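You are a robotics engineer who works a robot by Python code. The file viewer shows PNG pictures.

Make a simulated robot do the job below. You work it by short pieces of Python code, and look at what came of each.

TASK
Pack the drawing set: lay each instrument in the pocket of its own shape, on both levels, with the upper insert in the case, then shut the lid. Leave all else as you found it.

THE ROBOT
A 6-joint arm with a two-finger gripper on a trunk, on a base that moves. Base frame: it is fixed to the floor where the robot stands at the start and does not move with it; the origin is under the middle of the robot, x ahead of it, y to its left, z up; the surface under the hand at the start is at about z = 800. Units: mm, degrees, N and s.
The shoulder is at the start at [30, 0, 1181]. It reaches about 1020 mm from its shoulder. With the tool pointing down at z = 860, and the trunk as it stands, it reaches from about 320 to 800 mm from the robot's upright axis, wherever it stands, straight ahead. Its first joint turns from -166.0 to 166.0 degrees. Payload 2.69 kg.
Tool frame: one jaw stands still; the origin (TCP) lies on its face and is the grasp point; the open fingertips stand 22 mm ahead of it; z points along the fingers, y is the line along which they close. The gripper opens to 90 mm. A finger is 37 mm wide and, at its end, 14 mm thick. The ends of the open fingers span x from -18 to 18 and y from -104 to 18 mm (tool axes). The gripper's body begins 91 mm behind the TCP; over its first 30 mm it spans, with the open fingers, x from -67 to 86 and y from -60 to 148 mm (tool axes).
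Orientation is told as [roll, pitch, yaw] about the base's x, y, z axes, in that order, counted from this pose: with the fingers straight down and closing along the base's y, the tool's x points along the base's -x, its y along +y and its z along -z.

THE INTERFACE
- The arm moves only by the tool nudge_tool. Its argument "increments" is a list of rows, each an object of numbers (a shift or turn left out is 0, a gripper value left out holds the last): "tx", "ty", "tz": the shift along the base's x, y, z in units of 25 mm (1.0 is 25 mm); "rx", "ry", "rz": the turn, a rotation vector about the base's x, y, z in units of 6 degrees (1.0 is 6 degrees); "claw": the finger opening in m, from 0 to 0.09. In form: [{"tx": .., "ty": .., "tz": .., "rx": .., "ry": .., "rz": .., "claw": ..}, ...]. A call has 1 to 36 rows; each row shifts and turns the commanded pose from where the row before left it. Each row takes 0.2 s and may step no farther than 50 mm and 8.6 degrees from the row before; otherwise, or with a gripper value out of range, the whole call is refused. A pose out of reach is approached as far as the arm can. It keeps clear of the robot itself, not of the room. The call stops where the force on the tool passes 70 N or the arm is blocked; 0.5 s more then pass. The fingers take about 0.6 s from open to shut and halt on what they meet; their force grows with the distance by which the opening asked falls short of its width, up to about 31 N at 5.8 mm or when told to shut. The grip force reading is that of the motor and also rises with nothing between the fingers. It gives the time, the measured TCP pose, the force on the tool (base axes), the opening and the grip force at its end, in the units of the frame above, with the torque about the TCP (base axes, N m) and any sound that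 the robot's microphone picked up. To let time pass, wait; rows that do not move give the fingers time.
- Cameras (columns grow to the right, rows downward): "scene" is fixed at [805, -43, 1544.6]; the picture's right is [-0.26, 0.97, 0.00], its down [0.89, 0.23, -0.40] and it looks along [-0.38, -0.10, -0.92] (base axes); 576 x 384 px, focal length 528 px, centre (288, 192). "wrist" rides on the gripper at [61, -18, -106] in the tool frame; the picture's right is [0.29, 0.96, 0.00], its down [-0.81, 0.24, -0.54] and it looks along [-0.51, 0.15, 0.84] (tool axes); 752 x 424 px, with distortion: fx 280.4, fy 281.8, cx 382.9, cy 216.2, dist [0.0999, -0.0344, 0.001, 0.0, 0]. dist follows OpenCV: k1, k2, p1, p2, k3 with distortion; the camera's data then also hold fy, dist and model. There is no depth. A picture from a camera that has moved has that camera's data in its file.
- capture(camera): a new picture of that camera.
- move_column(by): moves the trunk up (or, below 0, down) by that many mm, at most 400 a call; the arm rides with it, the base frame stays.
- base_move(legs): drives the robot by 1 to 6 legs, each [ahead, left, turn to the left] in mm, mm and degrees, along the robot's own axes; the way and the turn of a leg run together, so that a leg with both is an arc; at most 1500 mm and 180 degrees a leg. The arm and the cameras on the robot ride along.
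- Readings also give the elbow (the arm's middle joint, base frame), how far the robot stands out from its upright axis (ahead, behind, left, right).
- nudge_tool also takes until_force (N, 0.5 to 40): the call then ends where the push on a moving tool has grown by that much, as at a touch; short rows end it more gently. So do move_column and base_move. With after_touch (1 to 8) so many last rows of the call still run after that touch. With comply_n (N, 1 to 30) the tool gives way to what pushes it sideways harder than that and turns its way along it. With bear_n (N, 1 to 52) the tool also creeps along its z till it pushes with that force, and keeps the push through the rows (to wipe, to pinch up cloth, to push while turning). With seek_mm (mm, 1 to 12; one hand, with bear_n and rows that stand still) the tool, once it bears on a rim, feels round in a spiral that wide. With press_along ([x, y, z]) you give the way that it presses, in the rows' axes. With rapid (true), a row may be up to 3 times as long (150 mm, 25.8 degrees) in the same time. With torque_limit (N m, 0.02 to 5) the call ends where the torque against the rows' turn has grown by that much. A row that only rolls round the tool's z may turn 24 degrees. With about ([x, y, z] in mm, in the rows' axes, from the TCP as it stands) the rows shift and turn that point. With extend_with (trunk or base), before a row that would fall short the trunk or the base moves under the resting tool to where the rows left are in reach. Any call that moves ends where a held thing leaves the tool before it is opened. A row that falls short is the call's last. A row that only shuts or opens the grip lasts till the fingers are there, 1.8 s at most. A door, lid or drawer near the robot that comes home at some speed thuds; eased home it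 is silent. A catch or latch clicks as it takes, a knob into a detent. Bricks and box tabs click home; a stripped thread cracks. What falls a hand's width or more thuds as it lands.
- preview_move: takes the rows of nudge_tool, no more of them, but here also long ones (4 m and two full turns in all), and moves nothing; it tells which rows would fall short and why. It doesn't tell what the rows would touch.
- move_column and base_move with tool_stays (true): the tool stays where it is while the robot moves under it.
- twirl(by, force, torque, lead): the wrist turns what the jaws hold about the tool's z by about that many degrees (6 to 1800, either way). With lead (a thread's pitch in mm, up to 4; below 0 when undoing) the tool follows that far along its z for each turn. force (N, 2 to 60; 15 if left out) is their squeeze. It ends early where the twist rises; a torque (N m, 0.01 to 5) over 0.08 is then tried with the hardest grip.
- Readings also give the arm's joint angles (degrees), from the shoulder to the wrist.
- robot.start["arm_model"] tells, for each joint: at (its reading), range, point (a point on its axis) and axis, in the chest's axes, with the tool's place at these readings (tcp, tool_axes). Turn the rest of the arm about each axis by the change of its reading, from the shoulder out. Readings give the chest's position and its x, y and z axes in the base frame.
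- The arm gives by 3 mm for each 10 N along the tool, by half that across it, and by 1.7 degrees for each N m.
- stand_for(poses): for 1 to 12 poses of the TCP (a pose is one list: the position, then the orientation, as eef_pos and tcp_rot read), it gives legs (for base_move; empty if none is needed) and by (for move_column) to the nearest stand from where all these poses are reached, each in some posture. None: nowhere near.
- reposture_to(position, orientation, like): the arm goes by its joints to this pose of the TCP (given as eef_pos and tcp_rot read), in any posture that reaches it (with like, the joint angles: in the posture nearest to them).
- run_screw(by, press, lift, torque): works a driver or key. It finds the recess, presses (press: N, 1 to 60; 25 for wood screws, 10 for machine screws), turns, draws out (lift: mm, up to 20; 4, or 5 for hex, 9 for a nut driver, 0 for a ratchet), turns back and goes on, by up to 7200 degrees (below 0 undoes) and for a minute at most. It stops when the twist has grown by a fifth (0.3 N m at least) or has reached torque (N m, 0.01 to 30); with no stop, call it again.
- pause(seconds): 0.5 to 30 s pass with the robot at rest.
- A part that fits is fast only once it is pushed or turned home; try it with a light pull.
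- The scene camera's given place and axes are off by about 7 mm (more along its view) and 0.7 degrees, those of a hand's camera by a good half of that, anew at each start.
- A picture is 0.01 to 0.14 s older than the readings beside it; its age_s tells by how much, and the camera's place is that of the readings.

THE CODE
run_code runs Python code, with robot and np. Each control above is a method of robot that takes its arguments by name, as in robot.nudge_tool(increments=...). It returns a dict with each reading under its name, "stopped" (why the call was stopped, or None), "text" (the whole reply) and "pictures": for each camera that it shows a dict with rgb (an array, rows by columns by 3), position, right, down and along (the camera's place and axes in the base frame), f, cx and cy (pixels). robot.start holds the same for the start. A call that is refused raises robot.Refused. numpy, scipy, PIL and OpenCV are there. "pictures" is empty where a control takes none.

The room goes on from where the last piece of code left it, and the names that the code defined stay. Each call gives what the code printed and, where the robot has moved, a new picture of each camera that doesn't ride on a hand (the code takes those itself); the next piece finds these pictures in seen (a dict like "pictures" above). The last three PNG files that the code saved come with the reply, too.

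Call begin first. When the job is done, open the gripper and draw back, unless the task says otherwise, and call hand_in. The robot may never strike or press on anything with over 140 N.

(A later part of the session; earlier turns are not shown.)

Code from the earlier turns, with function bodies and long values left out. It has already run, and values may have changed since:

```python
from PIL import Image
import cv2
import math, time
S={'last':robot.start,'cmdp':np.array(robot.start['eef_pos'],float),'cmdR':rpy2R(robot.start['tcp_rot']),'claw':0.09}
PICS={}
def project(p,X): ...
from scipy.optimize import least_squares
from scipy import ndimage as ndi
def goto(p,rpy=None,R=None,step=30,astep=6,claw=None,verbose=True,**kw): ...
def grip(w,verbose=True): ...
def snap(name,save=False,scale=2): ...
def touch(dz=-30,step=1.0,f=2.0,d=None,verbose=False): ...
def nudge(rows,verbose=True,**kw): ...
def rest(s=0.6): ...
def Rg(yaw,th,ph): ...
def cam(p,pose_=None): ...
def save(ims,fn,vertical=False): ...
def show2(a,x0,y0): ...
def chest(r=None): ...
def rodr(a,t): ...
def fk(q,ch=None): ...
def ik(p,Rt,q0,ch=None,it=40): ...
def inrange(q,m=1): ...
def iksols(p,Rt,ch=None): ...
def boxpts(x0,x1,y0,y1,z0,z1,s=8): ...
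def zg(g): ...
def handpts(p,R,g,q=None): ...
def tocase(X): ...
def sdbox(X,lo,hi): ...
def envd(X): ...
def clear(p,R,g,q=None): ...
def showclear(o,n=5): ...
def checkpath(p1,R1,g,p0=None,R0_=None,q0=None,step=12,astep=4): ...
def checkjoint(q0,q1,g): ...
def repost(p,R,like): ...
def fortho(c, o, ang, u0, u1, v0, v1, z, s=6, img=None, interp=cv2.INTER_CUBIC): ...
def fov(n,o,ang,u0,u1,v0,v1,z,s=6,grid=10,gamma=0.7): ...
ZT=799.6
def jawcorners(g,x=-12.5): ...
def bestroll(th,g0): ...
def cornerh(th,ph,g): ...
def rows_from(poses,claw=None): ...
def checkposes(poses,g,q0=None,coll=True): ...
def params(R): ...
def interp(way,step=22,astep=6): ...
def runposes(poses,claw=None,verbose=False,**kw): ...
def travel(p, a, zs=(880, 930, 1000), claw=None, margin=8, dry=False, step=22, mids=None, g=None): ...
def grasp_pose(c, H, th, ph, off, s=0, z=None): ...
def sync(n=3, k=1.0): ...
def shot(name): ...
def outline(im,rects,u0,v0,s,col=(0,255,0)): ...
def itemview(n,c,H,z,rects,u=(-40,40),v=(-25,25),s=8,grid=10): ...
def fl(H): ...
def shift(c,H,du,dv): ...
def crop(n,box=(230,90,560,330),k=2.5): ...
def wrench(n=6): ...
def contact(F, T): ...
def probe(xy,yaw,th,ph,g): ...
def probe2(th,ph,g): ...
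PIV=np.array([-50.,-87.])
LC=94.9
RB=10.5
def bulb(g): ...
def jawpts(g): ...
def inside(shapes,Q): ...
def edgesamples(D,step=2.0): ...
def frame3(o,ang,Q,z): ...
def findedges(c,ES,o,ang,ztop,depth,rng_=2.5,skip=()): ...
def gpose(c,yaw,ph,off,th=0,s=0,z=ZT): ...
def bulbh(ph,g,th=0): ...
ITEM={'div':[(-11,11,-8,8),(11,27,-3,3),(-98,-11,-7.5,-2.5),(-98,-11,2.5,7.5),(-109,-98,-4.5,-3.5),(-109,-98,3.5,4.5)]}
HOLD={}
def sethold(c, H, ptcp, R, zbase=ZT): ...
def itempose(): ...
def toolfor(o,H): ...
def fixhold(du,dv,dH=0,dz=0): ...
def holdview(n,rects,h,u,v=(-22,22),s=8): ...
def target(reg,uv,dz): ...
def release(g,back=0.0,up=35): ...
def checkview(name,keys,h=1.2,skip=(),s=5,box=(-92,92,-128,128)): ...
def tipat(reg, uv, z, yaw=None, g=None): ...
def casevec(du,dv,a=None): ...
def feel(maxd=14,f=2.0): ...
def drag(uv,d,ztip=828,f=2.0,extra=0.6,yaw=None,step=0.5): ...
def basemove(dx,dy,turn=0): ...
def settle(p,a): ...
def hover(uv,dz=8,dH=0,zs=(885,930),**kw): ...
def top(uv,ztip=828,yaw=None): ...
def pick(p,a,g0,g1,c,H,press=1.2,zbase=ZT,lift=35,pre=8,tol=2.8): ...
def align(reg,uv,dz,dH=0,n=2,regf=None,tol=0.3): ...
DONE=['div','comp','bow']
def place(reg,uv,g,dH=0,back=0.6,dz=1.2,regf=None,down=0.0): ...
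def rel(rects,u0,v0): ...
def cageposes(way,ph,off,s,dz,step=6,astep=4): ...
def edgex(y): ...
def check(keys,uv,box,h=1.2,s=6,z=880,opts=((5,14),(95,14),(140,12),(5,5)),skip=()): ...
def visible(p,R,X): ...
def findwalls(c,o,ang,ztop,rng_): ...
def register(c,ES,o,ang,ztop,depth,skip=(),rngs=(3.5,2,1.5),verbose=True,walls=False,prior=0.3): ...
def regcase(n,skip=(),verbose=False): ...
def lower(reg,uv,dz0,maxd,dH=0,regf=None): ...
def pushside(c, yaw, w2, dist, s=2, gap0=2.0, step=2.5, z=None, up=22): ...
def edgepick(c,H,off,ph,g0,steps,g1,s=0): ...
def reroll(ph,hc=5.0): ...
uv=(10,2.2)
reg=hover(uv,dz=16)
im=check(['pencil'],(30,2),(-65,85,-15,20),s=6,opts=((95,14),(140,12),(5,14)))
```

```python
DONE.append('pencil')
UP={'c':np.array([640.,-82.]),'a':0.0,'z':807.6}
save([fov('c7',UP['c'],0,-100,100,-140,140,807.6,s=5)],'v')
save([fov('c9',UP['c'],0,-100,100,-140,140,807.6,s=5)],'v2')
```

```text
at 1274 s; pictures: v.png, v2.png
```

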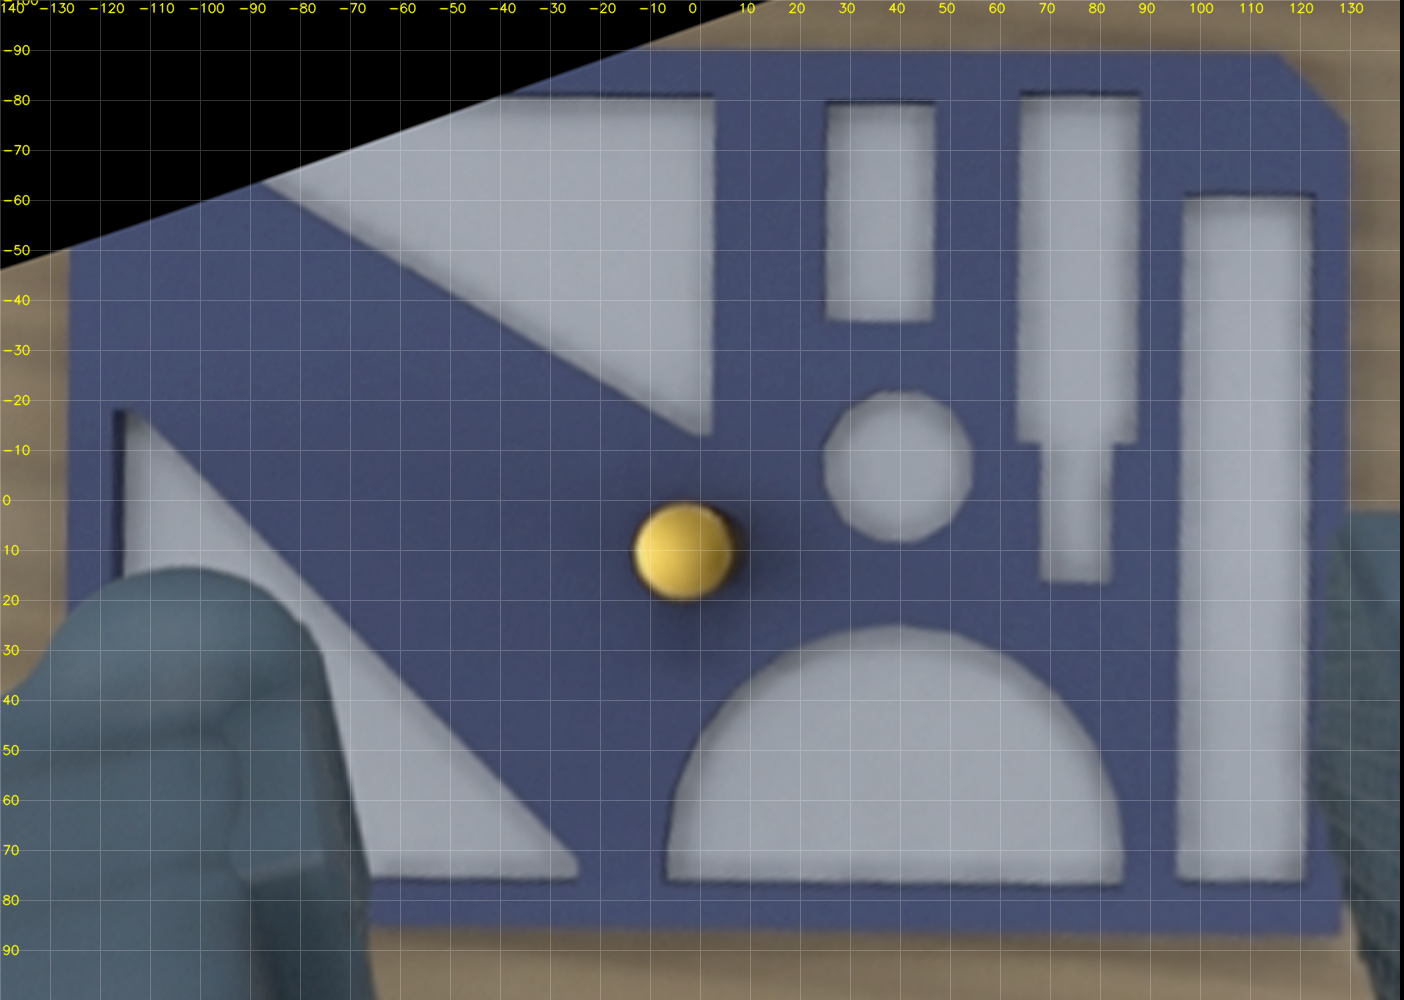

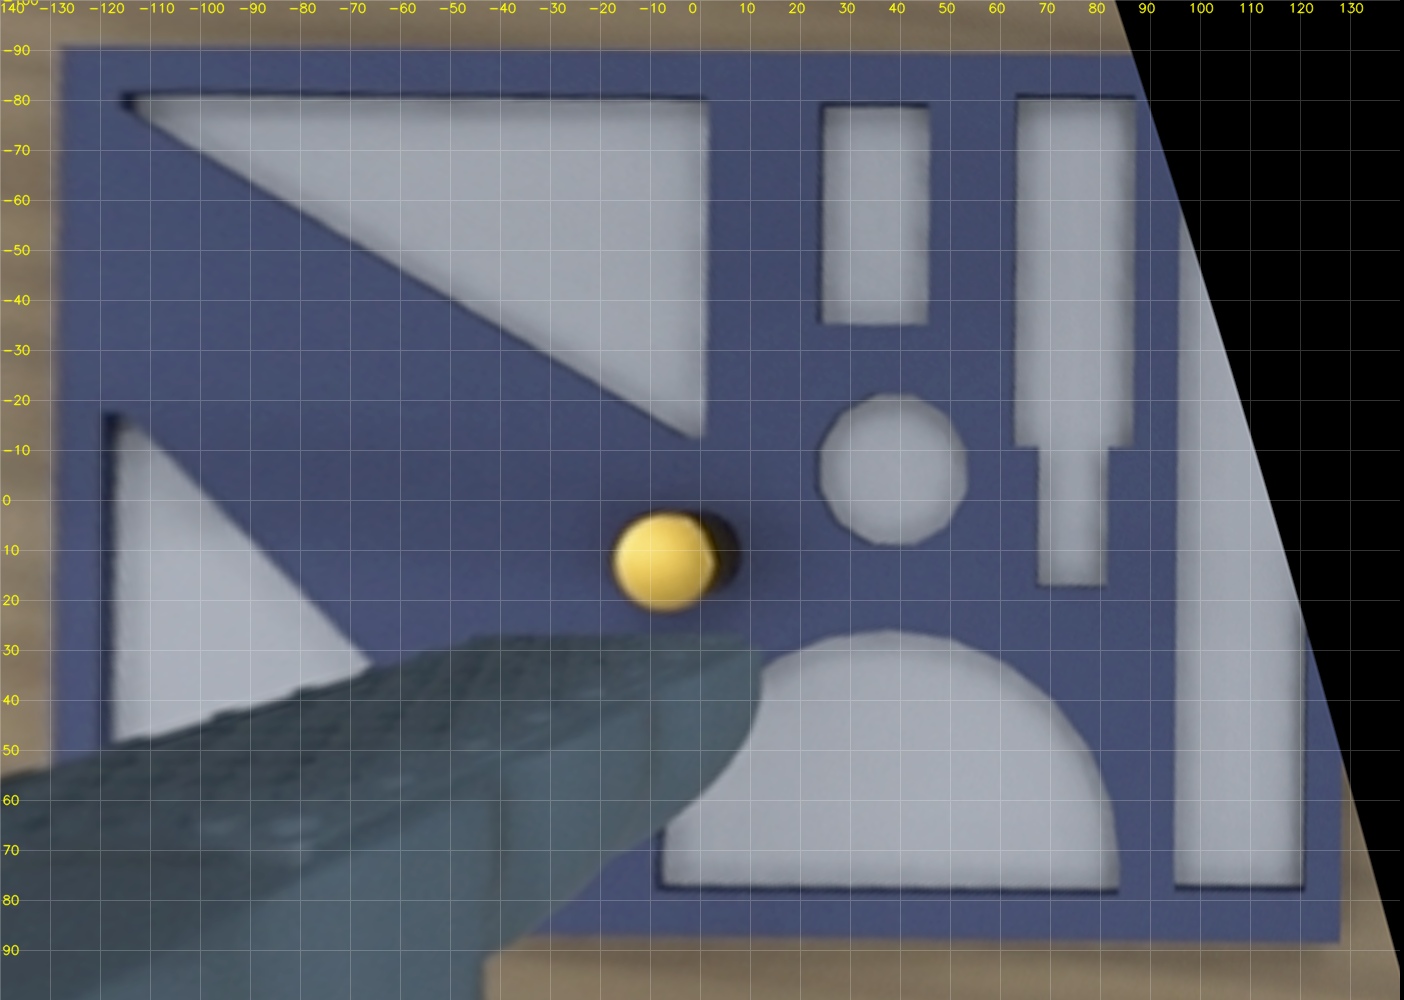

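```python
half=np.array([[78.5,-7.8],[78.5,84.0]]+[[72.6-45.9*math.sin(t),38.1+45.9*math.cos(t)] for t in np.linspace(0,np.pi,13)])
UPP={'t30':[np.array([(-79.7,-117.5),(-79.7,1.0),(-11.0,1.0),(-11.0,-2.0),(-77,-116.5)])],
 't45':[np.array([(-15.3,-118.6),(78.3,-118.6),(78.3,-25.1),(75,-25.1),(-15.3,-115.4)])],
 'eraser':[(-78.6,-34.3,23.2,45.3)],'sand':[(-80.5,-10.2,62.3,86.2),(-10.2,18,67,81.4)],'ruler':[(-60.6,77.8,94.6,120.8)],'spool':[(-5.2,38.3,15.2)],'half':[half]}
UP={'c':np.array([638.5,-81.3]),'a':-0.45,'z':807.6}
def shiftedge(poly,e,d):
    n_=len(poly); a,b=poly[e],poly[(e+1)%n_]; t=(b-a)/np.linalg.norm(b-a); n=np.array([t[1],-t[0]])
    if inside([poly],((a+b)/2+n*.5)[None])[0]: n=-n
    for i,o in ((e,(e-1)%n_),((e+1)%n_,(e+2)%n_)):
        w=poly[i]-poly[o]; w=w/np.linalg.norm(w)
        if abs(w@n)>0.3: poly[i]=poly[i]+w*d/(w@n)
for it in range(2):
    ESU=edgesamples(UPP); acc={}
    for n in ['c0','c1','c6','c7','c8','c9','c10','c11','m3','m4','a7','g90']:
        cm=cam(PICS[n]); v,_,r=register(cm,ESU,UP['c'],UP['a'],UP['z'],3.8,verbose=it==1)
        for k,t,z,uv in findedges(cm,ESU,v[:2],v[2],v[3],3.8,1.5): acc.setdefault(ESU[k][:3],[]).append(t+0.08)
    dd={k:float(np.median(v)) for k,v in acc.items() if len(v)>8}
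    print({k:round(v,2) for k,v in dd.items() if abs(v)>0.15})
    for (k,j,e),d in dd.items():
        r=UPP[k][j]
        if isinstance(r,np.ndarray):
            if k!='half' or e==0: shiftedge(r,e,d)
        else:
            r=list(r); idx={0:2,1:1,2:3,3:0}[e]; r[idx]+=d*(1 if idx in(1,3) else -1); UPP[k][j]=tuple(r)
ESU=edgesamples(UPP); print({k:np.round(v[0],1).tolist() for k,v in UPP.items() if k!='half'},np.round(UPP['sand'][1],1),UPP['half'][0][:2])
def outline(im,rects,u0,v0,s,col=(0,255,0)):
    im=im.copy()
    for r in rects:
        if isinstance(r,np.ndarray): P_=((r[:,::-1]-[v0,u0])*s-.5)*16; cv2.polylines(im,[P_.astype(np.int32)],True,col,1,cv2.LINE_AA,4)
        elif len(r)==3: cv2.circle(im,(int(((r[1]-v0)*s-.5)*16),int(((r[0]-u0)*s-.5)*16)),int(r[2]*s*16),col,1,cv2.LINE_AA,4)
        else:
            a,b,c_,d=r; P_=(np.array([[c_-v0,a-u0],[d-v0,a-u0],[d-v0,b-u0],[c_-v0,b-u0]])*s-.5)*16
            cv2.polylines(im,[P_.astype(np.int32)],True,col,1,cv2.LINE_AA,4)
    return im
```

```text
{('t45', 0, 0): 0.22, ('t45', 0, 3): 0.62, ('eraser', 0, 1): -0.25, ('eraser', 0, 2): -0.22, ('sand', 0, 2): -0.17, ('sand', 1, 1): -0.48, ('sand', 1, 2): -0.45, ('ruler', 0, 0): -0.38, ('ruler', 0, 3): -0.35, ('half', 0, 2): -0.24, ('half', 0, 3): -0.22, ('half', 0, 4): -0.17, ('half', 0, 11): 0.16, ('half', 0, 12): 0.18, ('half', 0, 13): 0.21, ('eraser', 0, 3): -0.2, ('sand', 0, 3): -0.2}
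reg [638.7  -80.83  -0.47 807.38] n 518 nu 225 wall u/v 0 0 mad 0.11
reg [638.1  -81.57  -0.46 806.92] n 441 nu 180 wall u/v 0 0 mad 0.08
reg [639.67 -81.75  -0.47 808.82] n 454 nu 137 wall u/v 0 0 mad 0.07
reg [638.34 -80.75  -0.42 807.69] n 618 nu 277 wall u/v 0 0 mad 0.11
reg [638.08 -81.24  -0.39 807.5 ] n 601 nu 279 wall u/v 0 0 mad 0.08
reg [639.18 -81.49  -0.44 809.12] n 554 nu 275 wall u/v 0 0 mad 0.06
reg [638.99 -80.75  -0.41 806.68] n 583 nu 282 wall u/v 0 0 mad 0.09
reg [638.25 -81.39  -0.49 807.5 ] n 500 nu 250 wall u/v 0 0 mad 0.06
reg [639.22 -81.4   -0.38 807.34] n 462 nu 146 wall u/v 0 0 mad 0.07
reg [638.58 -80.73  -0.47 807.9 ] n 354 nu 227 wall u/v 0 0 mad 0.07
reg [637.97 -80.84  -0.55 808.2 ] n 660 nu 323 wall u/v 0 0 mad 0.16
reg [638.97 -81.53  -0.42 808.31] n 555 nu 279 wall u/v 0 0 mad 0.07
{('half', 0, 2): -0.16, ('half', 0, 10): 0.15, ('half', 0, 13): 0.2}
{'t30': [[-79.5, -117.4], [-79.5, 1.0], [-11.0, 1.0], [-11.0, -2.3], [-76.8, -116.4]], 't45': [[-15.3, -118.8], [78.3, -118.8], [78.3, -25.1], [74.1, -25.1], [-15.3, -114.5]], 'eraser': [-78.4, -34.5, 23.2, 45.1], 'sand': [-80.3, -10.2, 62.2, 86.0], 'ruler': [-60.3, 77.6, 95.0, 120.9], 'spool': [-5.2, 38.3, 15.2]} [-10.2  17.5  67.1  81. ] [[78.5 -7.8]
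 [78.5 84. ]]
at 1274 s; pictures: none, as the robot has not moved
```

```python
UP['z']=807.8
def inset(poly,d=1.0):
    P_=poly.copy(); L=[]
    for e in range(len(P_)):
        a,b=P_[e],P_[(e+1)%len(P_)]; t=(b-a)/np.linalg.norm(b-a); n=np.array([t[1],-t[0]])
        if inside([poly],((a+b)/2+n*.3)[None])[0]: n=-n
        L.append((n,n@a-d))
    return np.array([np.linalg.solve(np.array([L[i-1][0],L[i][0]]),[L[i-1][1],L[i][1]]) for i in range(len(L))])
SH={'t30':[inset(UPP['t30'][0])],'t45':[inset(UPP['t45'][0])],'half':[inset(UPP['half'][0])],'ruler':[(-59.3,76.6,96,119.9)],'eraser':[(-77.4,-35.5,24.2,44.1)],'sand':[(-79.3,-11.2,63.2,85),(-11.2,16.5,68.1,80)],'spool':[(-5.2,38.3,14.1)]}
def relS(shapes,o): return [s_-o if isinstance(s_,np.ndarray) else rel([s_],*o)[0] for s_ in shapes]
KN={'t45':np.array([46.8,-87.3]),'t30':np.array([-56.5,-37.5]),'half':np.array([56,38.1]),'ruler':np.array([8.6,108.])}
for k in KN: ITEM[k]=relS(SH[k],KN[k])+[(0,0,6)]
POS={'t45':(shift((669.5,233.5),84.4,*(KN['t45']-[77.3,-117.8])),84.4),'t30':(shift((677,-329),85.5,*(KN['t30']-[-78.5,0])),85.5),'half':(shift((664.5,313),-24.3,*(KN['half']-[77.5,38.1])),-24.3),'ruler':(np.array([526.5,-279.5]),1.2)}
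save([itemview('m12',*POS['t45'],ZT+3,ITEM['t45'],u=(-70,40),v=(-40,70),s=5),itemview('m6',*POS['t30'],ZT+3,ITEM['t30'],u=(-30,52),v=(-88,45),s=5),itemview('m13',*POS['half'],ZT+3,ITEM['half'],u=(-35,30),v=(-52,52),s=5)],'v')
save([itemview(n,*POS[k],ZT+15,[(0,0,6)],u=(-16,16),v=(-16,16),s=7) for k,n in [('t45','m12'),('t45','m13'),('t45','m1'),('half','m13'),('half','m12'),('t30','m6'),('t30','m5'),('ruler','m5')]],'v2')
```

```text
at 1274 s; pictures: v.png, v2.png
```

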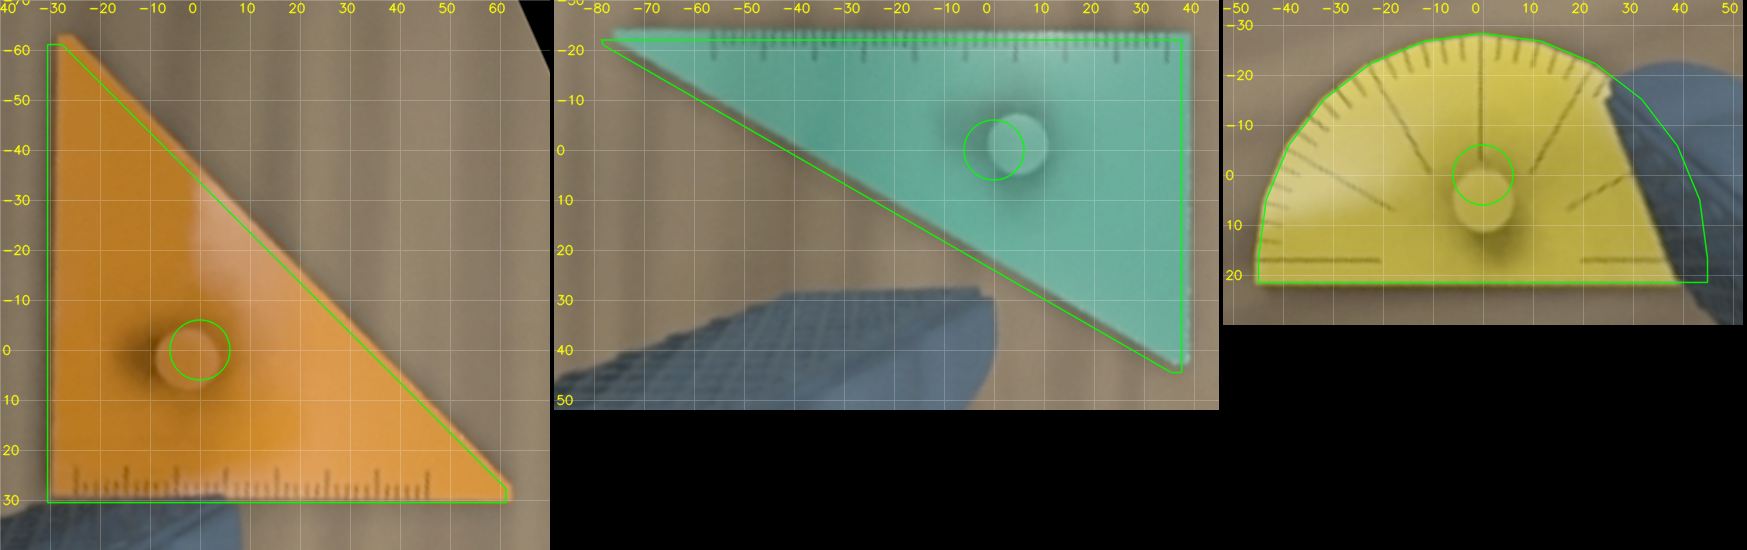

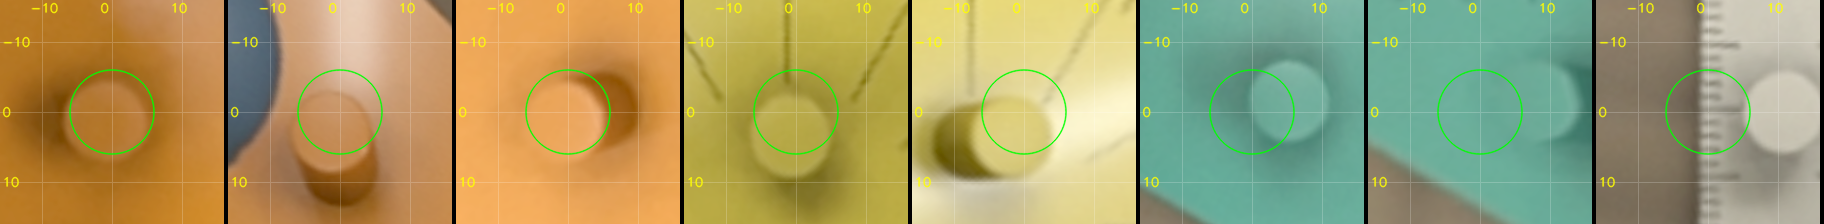

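```python
KN={'t45':np.array([48.8,-89.3]),'t30':np.array([-56.3,-34.2]),'half':np.array([59.2,38.1]),'ruler':np.array([8.6,108.])}
for k in KN: ITEM[k]=relS(SH[k],KN[k])
POS={'t45':(shift(POS['t45'][0],84.4,1.3,-1.0),84.4),'t30':(shift(POS['t30'][0],85.5,-1.5,5.3),85.5),'half':(shift(POS['half'][0],-24.3,3.3,-0.3),-24.3),'ruler':(np.array([526.5,-269.2]),1.2)}
UDONE=[]
def regup(n,skip=(),verbose=False):
    return register(cam(PICS[n]),ESU,UP['c'],UP['a'],UP['z'],3.8,skip=tuple(skip)+tuple(UDONE),verbose=verbose)[0]
def platefit(n,shape,o,H,z,rg=(3,1.5),verbose=True):
    # fit a plate's top outline by colour edges; returns du,dv,dH in the item frame
    cm=cam(PICS[n]); ES=edgesamples({'x':shape},1.5); Q=np.array([e[3] for e in ES]); N=np.array([e[4] for e in ES]); w=np.zeros(3)
    img=cm['rgb'].astype(np.float32)
    def hue(pr): s_=pr.sum(-1,keepdims=True)+15; return np.concatenate([pr/s_,0.12*np.log(s_)],-1)
    for r_ in rg:
        oo=shift(o,H,w[0],w[1]); ts=np.arange(-r_-2,r_+2.01,0.1); X=frame3(oo,H+w[2],Q[:,None]+ts[None,:,None]*N[:,None],z)
        a=math.radians(H+w[2]); cp=cm['position'][:2]-oo; cl=np.array([cp[0]*math.cos(a)+cp[1]*math.sin(a),-cp[0]*math.sin(a)+cp[1]*math.cos(a)])
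        uv=np.nan_to_num(project(cm,X),nan=-100).astype(np.float32); pr=cv2.remap(img,uv[...,0],uv[...,1],cv2.INTER_CUBIC).clip(0,255)
        ok=(uv.min((1,2))>3)&(uv[...,0].max(1)<748)&(uv[...,1].max(1)<420)
        ins=pr[:,3:8].mean(1); ok&=PLATECOL(ins)
        out=pr[:,-6:].mean(1); fing=(out[:,2]>out[:,1]*1.08)&(out[:,1]>out[:,0]*1.22); ok&=~fing
        h=ndi.gaussian_filter1d(hue(pr),2.5,axis=1); dist=np.linalg.norm(h-h[:,3:8].mean(1,keepdims=True),axis=-1); g=np.gradient(dist,axis=1); g[:,np.abs(ts)>r_]=0
        i=g.argmax(1); t=ts[i]; ok&=(np.abs(t)<r_-0.1)&(dist[:,-4]>0.05)
        side=((cl-Q)*N).sum(1)/(cm['position'][2]-z); t=t-np.where(side>0,side*PLATET,0)   # side face seen: silhouette is the bottom edge
        A=np.column_stack([N[:,0],N[:,1],np.radians(1)*(-Q[:,1]*N[:,0]+Q[:,0]*N[:,1]),np.ones(len(N))])[ok]; b=t[ok]
        s=least_squares(lambda x: np.concatenate([A@x-b,x*[.05,.05,.05,3]]),np.zeros(4),loss='cauchy',f_scale=0.3); w+=s.x[:3]
    if verbose: print('plate fit',w.round(2),'grow',s.x[3].round(2),'n',ok.sum(),'sv',np.linalg.svd(A[:,:3])[1].round(1),'mad',np.median(np.abs(s.fun[:-4])).round(2))
    return w
PLATET=3.0
COL={'t45':lambda c_:(c_[:,0]>1.3*c_[:,1])&(c_[:,0]>1.9*c_[:,2]),'half':lambda c_:(c_[:,1]>1.6*c_[:,2])&(c_[:,1]>0.8*c_[:,0]),'t30':lambda c_:(c_[:,1]>1.25*c_[:,0]),'ruler':lambda c_:(c_.min(1)>100)&(c_[:,0]>c_[:,2])}
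k='t45'; PLATECOL=COL[k]; c,H=POS[k]; yaw=50
p,a=gpose(c,yaw,19,6+3.4+0.2,z=ZT+3)
travel(p+[0,0,25],a,claw=0.04); settle(p+[0,0,25],a); shot('h')
w=platefit('h',ITEM[k],c,H,ZT+3); c=shift(c,H,w[0],w[1]); H+=w[2]
save([itemview('h',c,H,ZT+3,ITEM[k],u=(-70,40),v=(-40,70),s=5),itemview('h',c,H,ZT+13,[(0,0,6)],u=(-16,16),v=(-16,16),s=9)],'v')
```

```text
plate fit [-0.65  0.13 -0.53] grow 0.73 n 122 sv [9.8 7.9 3.8] mad 0.03
at 1279 s; pictures: scene, v.png
```

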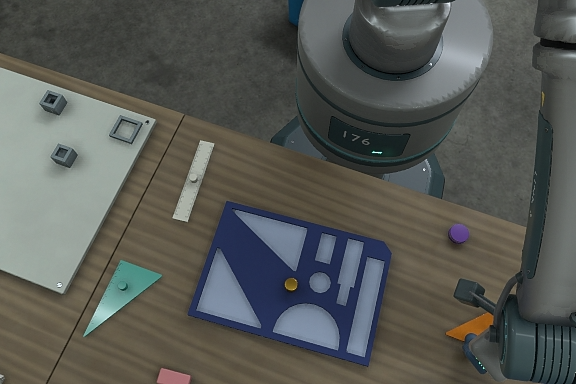

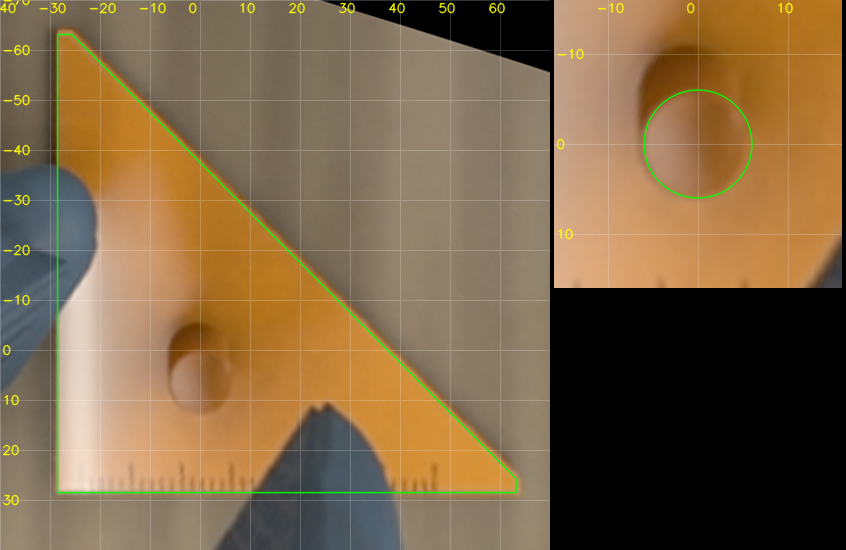

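```python
import inspect
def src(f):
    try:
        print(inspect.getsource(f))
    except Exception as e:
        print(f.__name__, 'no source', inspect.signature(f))
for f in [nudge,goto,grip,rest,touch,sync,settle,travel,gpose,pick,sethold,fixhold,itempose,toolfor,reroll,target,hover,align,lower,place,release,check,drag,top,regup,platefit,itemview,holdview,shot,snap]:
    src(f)
print(k,c,H,yaw)
print(POS,KN)
```

```text
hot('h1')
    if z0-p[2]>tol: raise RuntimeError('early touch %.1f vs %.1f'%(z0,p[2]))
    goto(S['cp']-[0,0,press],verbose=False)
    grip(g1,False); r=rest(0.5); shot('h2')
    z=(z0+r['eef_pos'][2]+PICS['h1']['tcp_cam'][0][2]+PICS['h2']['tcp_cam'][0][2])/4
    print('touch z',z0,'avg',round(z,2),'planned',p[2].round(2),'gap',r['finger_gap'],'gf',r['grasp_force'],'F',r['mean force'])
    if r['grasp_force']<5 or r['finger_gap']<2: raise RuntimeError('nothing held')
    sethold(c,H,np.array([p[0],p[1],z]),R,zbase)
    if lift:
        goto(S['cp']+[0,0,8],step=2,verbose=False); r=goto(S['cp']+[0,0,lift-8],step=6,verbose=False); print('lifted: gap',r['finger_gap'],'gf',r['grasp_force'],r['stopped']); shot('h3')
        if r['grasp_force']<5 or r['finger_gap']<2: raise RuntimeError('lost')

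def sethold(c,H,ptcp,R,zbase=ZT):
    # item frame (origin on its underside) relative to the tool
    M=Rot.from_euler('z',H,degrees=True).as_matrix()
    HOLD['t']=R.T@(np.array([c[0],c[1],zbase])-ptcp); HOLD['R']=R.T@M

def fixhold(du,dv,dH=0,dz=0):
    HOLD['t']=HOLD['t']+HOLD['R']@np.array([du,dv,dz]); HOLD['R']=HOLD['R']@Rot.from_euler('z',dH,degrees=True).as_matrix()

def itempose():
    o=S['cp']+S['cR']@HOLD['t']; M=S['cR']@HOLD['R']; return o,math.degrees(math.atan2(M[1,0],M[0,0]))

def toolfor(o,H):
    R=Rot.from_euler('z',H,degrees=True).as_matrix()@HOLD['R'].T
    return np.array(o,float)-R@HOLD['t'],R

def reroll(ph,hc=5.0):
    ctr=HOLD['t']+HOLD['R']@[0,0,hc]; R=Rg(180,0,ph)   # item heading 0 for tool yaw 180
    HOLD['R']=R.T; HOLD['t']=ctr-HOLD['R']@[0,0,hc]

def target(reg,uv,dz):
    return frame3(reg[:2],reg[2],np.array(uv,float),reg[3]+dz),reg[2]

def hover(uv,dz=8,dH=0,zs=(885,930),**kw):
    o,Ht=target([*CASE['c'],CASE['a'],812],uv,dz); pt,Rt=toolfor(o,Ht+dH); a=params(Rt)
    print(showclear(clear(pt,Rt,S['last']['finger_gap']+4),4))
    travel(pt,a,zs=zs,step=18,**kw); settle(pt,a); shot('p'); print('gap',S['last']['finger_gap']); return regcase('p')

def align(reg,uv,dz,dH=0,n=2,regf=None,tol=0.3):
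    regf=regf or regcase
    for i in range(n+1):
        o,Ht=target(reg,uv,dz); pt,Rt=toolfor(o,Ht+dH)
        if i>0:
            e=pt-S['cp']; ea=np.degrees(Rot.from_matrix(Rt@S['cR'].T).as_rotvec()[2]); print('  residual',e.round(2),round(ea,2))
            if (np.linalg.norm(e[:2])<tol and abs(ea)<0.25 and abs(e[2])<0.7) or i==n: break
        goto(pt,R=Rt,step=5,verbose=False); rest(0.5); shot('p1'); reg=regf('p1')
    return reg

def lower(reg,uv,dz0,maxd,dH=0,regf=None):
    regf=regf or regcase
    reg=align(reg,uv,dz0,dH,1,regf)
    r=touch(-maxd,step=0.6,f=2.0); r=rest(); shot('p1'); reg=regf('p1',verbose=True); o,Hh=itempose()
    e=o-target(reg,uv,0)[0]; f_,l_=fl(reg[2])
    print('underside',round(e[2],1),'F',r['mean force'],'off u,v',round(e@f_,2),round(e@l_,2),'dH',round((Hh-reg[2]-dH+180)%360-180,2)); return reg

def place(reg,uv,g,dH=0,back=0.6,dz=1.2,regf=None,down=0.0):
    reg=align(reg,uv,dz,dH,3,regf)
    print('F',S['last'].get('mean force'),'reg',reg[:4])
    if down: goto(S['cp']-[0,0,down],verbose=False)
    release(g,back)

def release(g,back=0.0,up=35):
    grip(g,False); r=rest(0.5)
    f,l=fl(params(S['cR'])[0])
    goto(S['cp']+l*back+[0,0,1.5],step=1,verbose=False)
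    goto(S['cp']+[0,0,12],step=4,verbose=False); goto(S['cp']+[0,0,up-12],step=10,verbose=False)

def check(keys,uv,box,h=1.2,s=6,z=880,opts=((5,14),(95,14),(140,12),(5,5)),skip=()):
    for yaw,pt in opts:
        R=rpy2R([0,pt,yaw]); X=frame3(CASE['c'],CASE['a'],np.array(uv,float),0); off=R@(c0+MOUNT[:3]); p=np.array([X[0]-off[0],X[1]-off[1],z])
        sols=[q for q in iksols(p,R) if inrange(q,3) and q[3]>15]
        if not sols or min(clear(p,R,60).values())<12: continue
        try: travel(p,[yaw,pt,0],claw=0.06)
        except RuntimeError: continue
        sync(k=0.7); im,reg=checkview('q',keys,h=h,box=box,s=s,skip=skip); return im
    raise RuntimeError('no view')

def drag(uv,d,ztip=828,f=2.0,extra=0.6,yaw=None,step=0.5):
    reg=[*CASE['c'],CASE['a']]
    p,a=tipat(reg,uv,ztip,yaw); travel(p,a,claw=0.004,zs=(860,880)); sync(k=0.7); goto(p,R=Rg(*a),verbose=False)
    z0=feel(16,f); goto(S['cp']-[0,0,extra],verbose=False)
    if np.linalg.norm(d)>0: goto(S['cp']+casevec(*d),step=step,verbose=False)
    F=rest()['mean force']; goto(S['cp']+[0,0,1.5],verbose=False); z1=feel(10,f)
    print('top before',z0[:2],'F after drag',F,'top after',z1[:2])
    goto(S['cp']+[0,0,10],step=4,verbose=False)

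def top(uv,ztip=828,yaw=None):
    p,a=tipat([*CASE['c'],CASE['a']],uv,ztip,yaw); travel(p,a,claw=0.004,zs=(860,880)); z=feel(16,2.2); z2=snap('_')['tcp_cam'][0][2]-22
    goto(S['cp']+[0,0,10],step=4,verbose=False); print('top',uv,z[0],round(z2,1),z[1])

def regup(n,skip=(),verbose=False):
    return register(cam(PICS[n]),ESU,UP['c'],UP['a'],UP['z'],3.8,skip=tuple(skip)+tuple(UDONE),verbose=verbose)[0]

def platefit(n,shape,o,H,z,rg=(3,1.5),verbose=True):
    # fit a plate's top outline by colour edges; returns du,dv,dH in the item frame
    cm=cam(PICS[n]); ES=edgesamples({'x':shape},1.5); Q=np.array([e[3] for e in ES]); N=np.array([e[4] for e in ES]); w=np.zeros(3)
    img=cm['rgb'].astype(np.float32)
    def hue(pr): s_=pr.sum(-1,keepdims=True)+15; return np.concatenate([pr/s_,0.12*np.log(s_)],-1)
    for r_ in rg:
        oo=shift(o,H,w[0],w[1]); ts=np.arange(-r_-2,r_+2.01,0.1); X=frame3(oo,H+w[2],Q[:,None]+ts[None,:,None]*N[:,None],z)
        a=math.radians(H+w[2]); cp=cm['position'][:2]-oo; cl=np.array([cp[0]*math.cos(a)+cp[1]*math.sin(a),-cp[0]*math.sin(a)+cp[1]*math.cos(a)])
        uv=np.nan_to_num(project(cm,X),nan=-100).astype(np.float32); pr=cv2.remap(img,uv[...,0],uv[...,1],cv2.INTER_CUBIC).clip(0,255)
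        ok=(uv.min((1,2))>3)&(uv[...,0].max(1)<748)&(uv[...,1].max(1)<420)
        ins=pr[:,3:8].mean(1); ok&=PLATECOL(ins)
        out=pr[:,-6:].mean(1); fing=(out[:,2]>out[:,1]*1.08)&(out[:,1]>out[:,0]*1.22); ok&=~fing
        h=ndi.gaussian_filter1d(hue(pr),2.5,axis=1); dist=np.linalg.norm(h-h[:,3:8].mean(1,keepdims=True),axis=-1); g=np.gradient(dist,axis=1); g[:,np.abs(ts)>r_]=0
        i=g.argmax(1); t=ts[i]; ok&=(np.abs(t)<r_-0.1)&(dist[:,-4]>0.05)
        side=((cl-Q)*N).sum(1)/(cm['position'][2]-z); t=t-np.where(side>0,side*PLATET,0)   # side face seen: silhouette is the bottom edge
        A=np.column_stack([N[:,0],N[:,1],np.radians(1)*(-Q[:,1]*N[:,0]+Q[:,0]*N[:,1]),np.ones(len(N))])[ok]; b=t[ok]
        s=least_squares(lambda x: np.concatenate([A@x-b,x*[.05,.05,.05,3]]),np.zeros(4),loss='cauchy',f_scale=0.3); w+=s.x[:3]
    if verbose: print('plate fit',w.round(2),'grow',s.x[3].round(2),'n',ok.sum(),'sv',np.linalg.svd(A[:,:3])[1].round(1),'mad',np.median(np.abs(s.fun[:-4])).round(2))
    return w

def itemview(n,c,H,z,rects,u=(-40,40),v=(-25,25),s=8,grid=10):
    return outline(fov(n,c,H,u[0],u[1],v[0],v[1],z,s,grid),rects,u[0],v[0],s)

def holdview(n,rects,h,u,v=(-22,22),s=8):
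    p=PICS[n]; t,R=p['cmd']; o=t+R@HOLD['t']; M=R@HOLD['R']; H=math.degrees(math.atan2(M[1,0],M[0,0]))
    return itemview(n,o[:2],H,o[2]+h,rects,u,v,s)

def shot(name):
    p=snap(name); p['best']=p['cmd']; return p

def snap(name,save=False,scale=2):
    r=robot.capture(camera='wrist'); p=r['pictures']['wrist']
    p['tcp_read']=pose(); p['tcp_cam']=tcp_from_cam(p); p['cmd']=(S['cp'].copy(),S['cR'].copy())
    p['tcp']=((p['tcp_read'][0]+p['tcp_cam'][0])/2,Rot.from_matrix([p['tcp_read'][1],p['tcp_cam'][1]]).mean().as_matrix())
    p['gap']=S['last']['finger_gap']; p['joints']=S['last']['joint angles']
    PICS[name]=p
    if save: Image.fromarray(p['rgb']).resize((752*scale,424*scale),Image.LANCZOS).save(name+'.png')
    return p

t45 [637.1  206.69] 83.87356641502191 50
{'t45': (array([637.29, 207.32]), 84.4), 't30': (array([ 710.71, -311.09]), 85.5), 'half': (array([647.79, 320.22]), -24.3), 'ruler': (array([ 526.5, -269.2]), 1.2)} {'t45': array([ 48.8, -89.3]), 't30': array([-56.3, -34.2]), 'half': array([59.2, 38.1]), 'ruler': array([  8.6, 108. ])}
at 1279 s; pictures: none, as the robot has not moved
```

```python
print(UPP); print(ITEM['t45']); print(UDONE, UP)
p,a=gpose(c,yaw,19,6+3.4+0.2,z=ZT+3); print(p,a,S['cp'],params(S['cR']))
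for g in (10,12,14,20,24): print(g,round(bulbh(19,g),2))
snap('a',True)
save([Image.fromarray(seen['scene']['rgb']).resize((1152,768)).__array__()],'s')
```

```text
{'t30': [array([[ -79.49, -117.42],
       [ -79.49,    1.04],
       [ -11.  ,    1.04],
       [ -11.  ,   -2.31],
       [ -76.77, -116.42]])], 't45': [array([[ -15.3 , -118.78],
       [  78.33, -118.78],
       [  78.33,  -25.1 ],
       [  74.11,  -25.1 ],
       [ -15.3 , -114.51]])], 'eraser': [(-78.36187394580492, -34.511252518747106, 23.21277996892525, 45.06102189531152)], 'sand': [(-80.31838051907009, -10.2, 62.17677637669183, 86.02973534849744), (-10.2, 17.495724078815876, 67.10259001931715, 80.99908932641627)], 'ruler': [(-60.29900854272856, 77.63593026438501, 95.03285283387719, 120.89201072243324)], 'spool': [(-5.2, 38.3, 15.2)], 'half': [array([[78.5 , -7.8 ],
       [78.5 , 84.  ],
       [72.6 , 84.  ],
       [60.72, 82.44],
       [49.65, 77.85],
       [40.14, 70.56],
       [32.85, 61.05],
       [28.26, 49.98],
       [26.7 , 38.1 ],
       [28.26, 26.22],
       [32.85, 15.15],
       [40.14,  5.64],
       [49.65, -1.65],
       [60.72, -6.24],
       [72.6 , -7.8 ]])]}
[array([[-63.1 , -28.48],
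       [ 28.53, -28.48],
       [ 28.53,  63.2 ],
       [ 25.72,  63.2 ],
       [-63.1 , -25.62]])]
[] {'c': array([638.5, -81.3]), 'a': -0.45, 'z': 807.8}
[635.23 208.25 823.4 ] [50  0 19] [635.42 208.88 848.4 ] [50. -0. 19.]
10 0.6
12 -0.64
14 -1.84
20 -5.18
24 -7.19
Traceback (most recent call last):
  File "code120", line 5, in <module>
    save([Image.fromarray(seen['scene']['rgb']).resize((1152,768)).__array__()],'s')
          ^^^^^^^^^^^^^^^^^^^^^^^^^^^^^^^^^^^^^^^^^^^^^^^^^^^^^^^^^^^^^^^^^^
AttributeError: 'Image' object has no attribute '__array__'
at 1279 s; pictures: a.png
```

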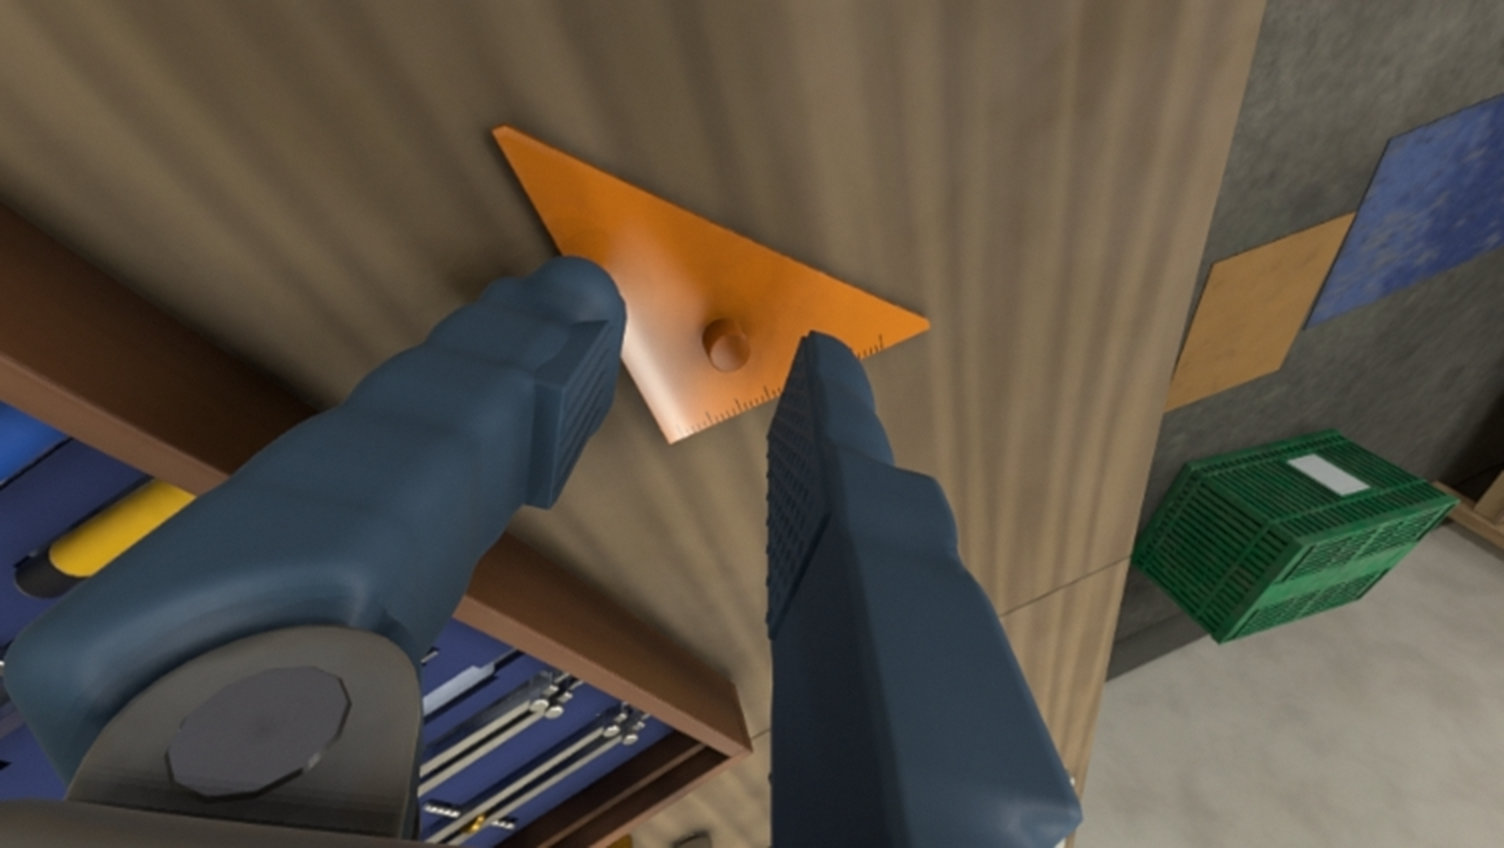

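```python
shot('a'); PLATECOL=COL['t45']
w=platefit('a',ITEM['t45'],c,H,ZT+3)
im1=itemview('a',c,H,ZT+3,ITEM['t45'],(-70,40),(-40,70),6)
im2=itemview('a',c,H,ZT+13,[(0,0,6)],(-20,20),(-20,20),14)
save([im1,im2],'v')
print(RB,PIV,LC)
```

```text
plate fit [-0.03 -0.02 -0.02] grow 0.72 n 122 sv [9.9 7.9 3.8] mad 0.05
10.5 [-50. -87.] 94.9
at 1279 s; pictures: v.png
```

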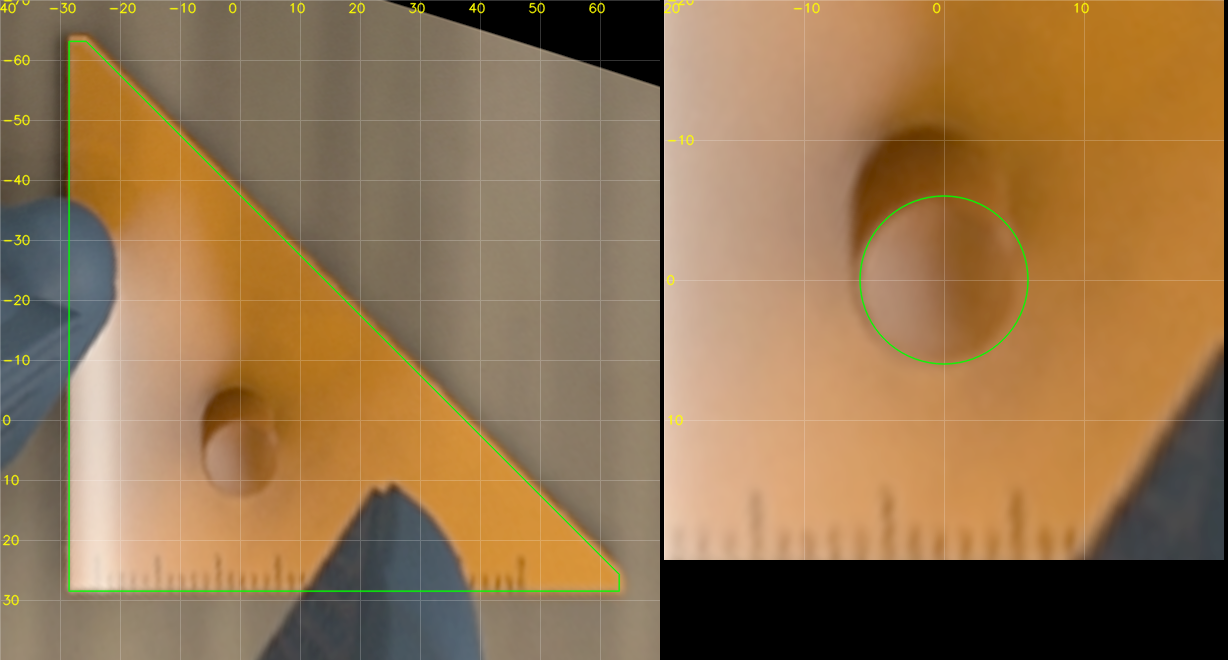

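```python
p,a=gpose(c,yaw,19,6+3.4+0.2,z=ZT+3)
pick(p,a,13,6.5,c,H,press=2.5,lift=25)
save([crop('h2',280,80,480,260,3) if False else np.array(Image.fromarray(PICS[n]['rgb'][40:280,200:520]).resize((640,480),Image.LANCZOS)) for n in ('h2','h3')],'v')
```

```text
touch z 823.4 avg 823.36 planned 823.4 gap 10.1 gf 16.7 F [-0.74, 0.26, 6.2]
lifted: gap 9.6 gf 15.8 None
at 1289 s; pictures: scene, v.png
```

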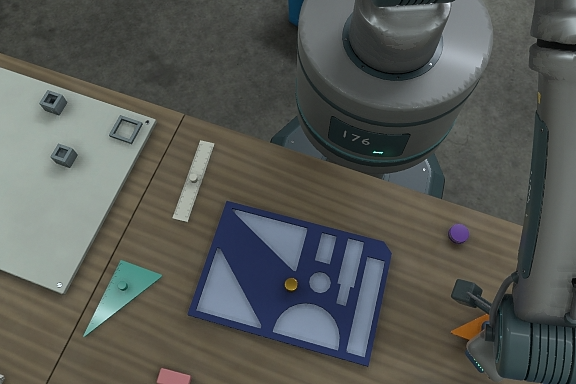

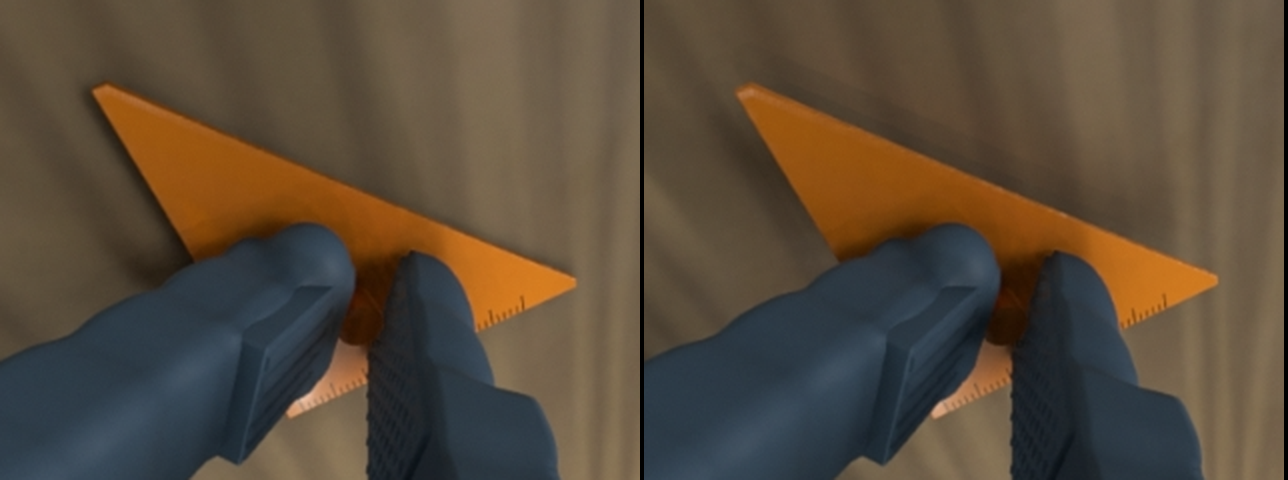

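```python
def inhand(n,k,apply=True):
    global PLATECOL
    PLATECOL=COL[k]
    t,R=PICS[n]['cmd']; o=t+R@HOLD['t']; M=R@HOLD['R']; Hh=math.degrees(math.atan2(M[1,0],M[0,0]))
    w=platefit(n,ITEM[k],o[:2],Hh,o[2]+3)
    if apply: fixhold(w[0],w[1],w[2])
    return w
def upreg(): return [*UP['c'],UP['a'],UP['z']]
def hoverup(uv,dz=8,dH=0,zs=(875,900,930),**kw):
    o,Ht=target(upreg(),uv,dz); pt,Rt=toolfor(o,Ht+dH); a=params(Rt)
    print(pt.round(1),a.round(1),showclear(clear(pt,Rt,S['last']['finger_gap']+4),4))
    travel(pt,a,zs=zs,step=16,**kw); settle(pt,a); shot('p'); print('gap',S['last']['finger_gap']); return regup('p',verbose=True)
r=rest(0.5); print(r['finger_gap'],r['grasp_force'])
shot('h3'); inhand('h3','t45')
o,Ht=target(upreg(),KN['t45'],8); pt,Rt=toolfor(o,Ht); print(pt,params(Rt),showclear(clear(pt,Rt,14),5))
travel(pt,params(Rt),zs=(875,900),dry=True)
```

```text
9.6 15.9
plate fit [-0.23  0.48  0.73] grow 0.33 n 140 sv [10.6  8.5  4. ] mad 0.12
[ 688.22 -169.47  839.56] [-35.06  -0.    19.  ] [(('jaw', 'insert'), 7.9), (('fix', 'insert'), 9.8), (('jaw', 'table'), 17.3), (('fix', 'table'), 19.2), (('fix', 'knob'), 57.5)]
ok None 875 -85 [ 25.  29.   0. 110.  29.  42. -12.] [(('fix', 'insert'), 9.8), (('jaw', 'insert'), 10.6), (('fix', 'table'), 19.2)]
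at 1289 s; pictures: scene
```

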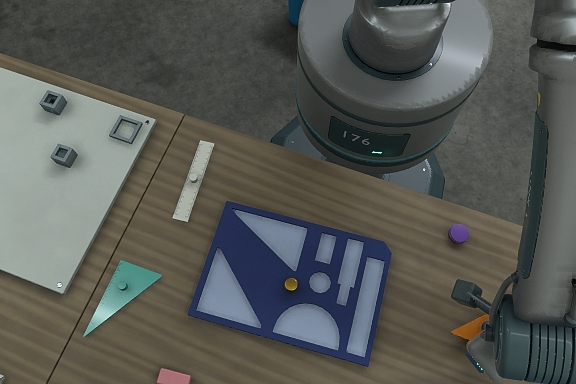

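```python
reg=hoverup(KN['t45'],8)
w=inhand('p','t45')
def upview(n,reg,keys,box,h=0,s=6):
    im=fov(n,reg[:2],reg[2],*box,reg[3]+h,s,grid=None)
    for k_ in keys: im=outline(im,UPP[k_],box[0],box[2],s)
    return im
save([upview('p',reg,UPP.keys(),(-92,92,-132,60),0,4), holdview('p',ITEM['t45'],3,(-70,40),(-40,70),5)],'v')
```

```text
[ 688.2 -169.5  839.6] [-35.1  -0.   19. ] [(('jaw', 'insert'), 8.1), (('fix', 'insert'), 9.8), (('jaw', 'table'), 17.5), (('fix', 'table'), 19.2)]
gap 9.6
reg [638.38 -83.18  -0.17 807.51] n 137 nu 79 wall u/v 0 0 mad 0.08
plate fit [-1.   -0.39  0.34] grow -0.07 n 136 sv [10.5  8.3  3.9] mad 0.09
at 1296 s; pictures: scene, v.png
```

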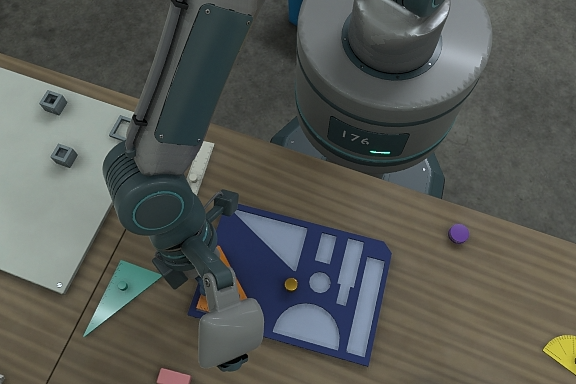

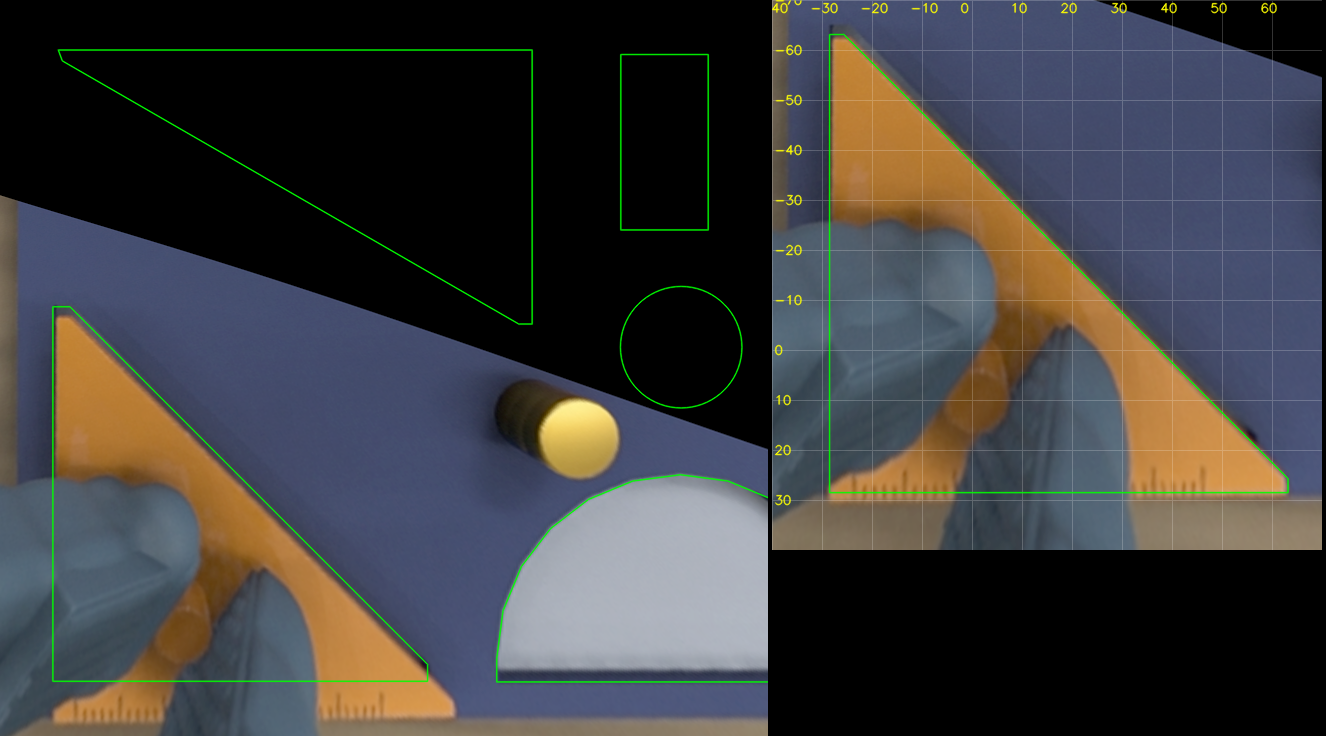

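```python
fixhold(0,0,-w[2]); fixhold(-w[0],-w[1],0)
UP['c']=np.array(reg[:2]); UP['a']=float(reg[2])
reg=align(reg,KN['t45'],1.5,0,2,regup)
print(reg)
save([upview('p1',reg,UPP.keys(),(-30,92,-132,-10),0,6), holdview('p1',ITEM['t45'],3,(-70,40),(-40,70),6)],'v')
```

```text
residual [-0.12  0.63  0.53] 0.35
  residual [-0.12  0.99 -1.24] -0.02
[637.64 -81.85   0.15 806.8   -0.13   0.  ]
at 1299 s; pictures: scene, v.png
```

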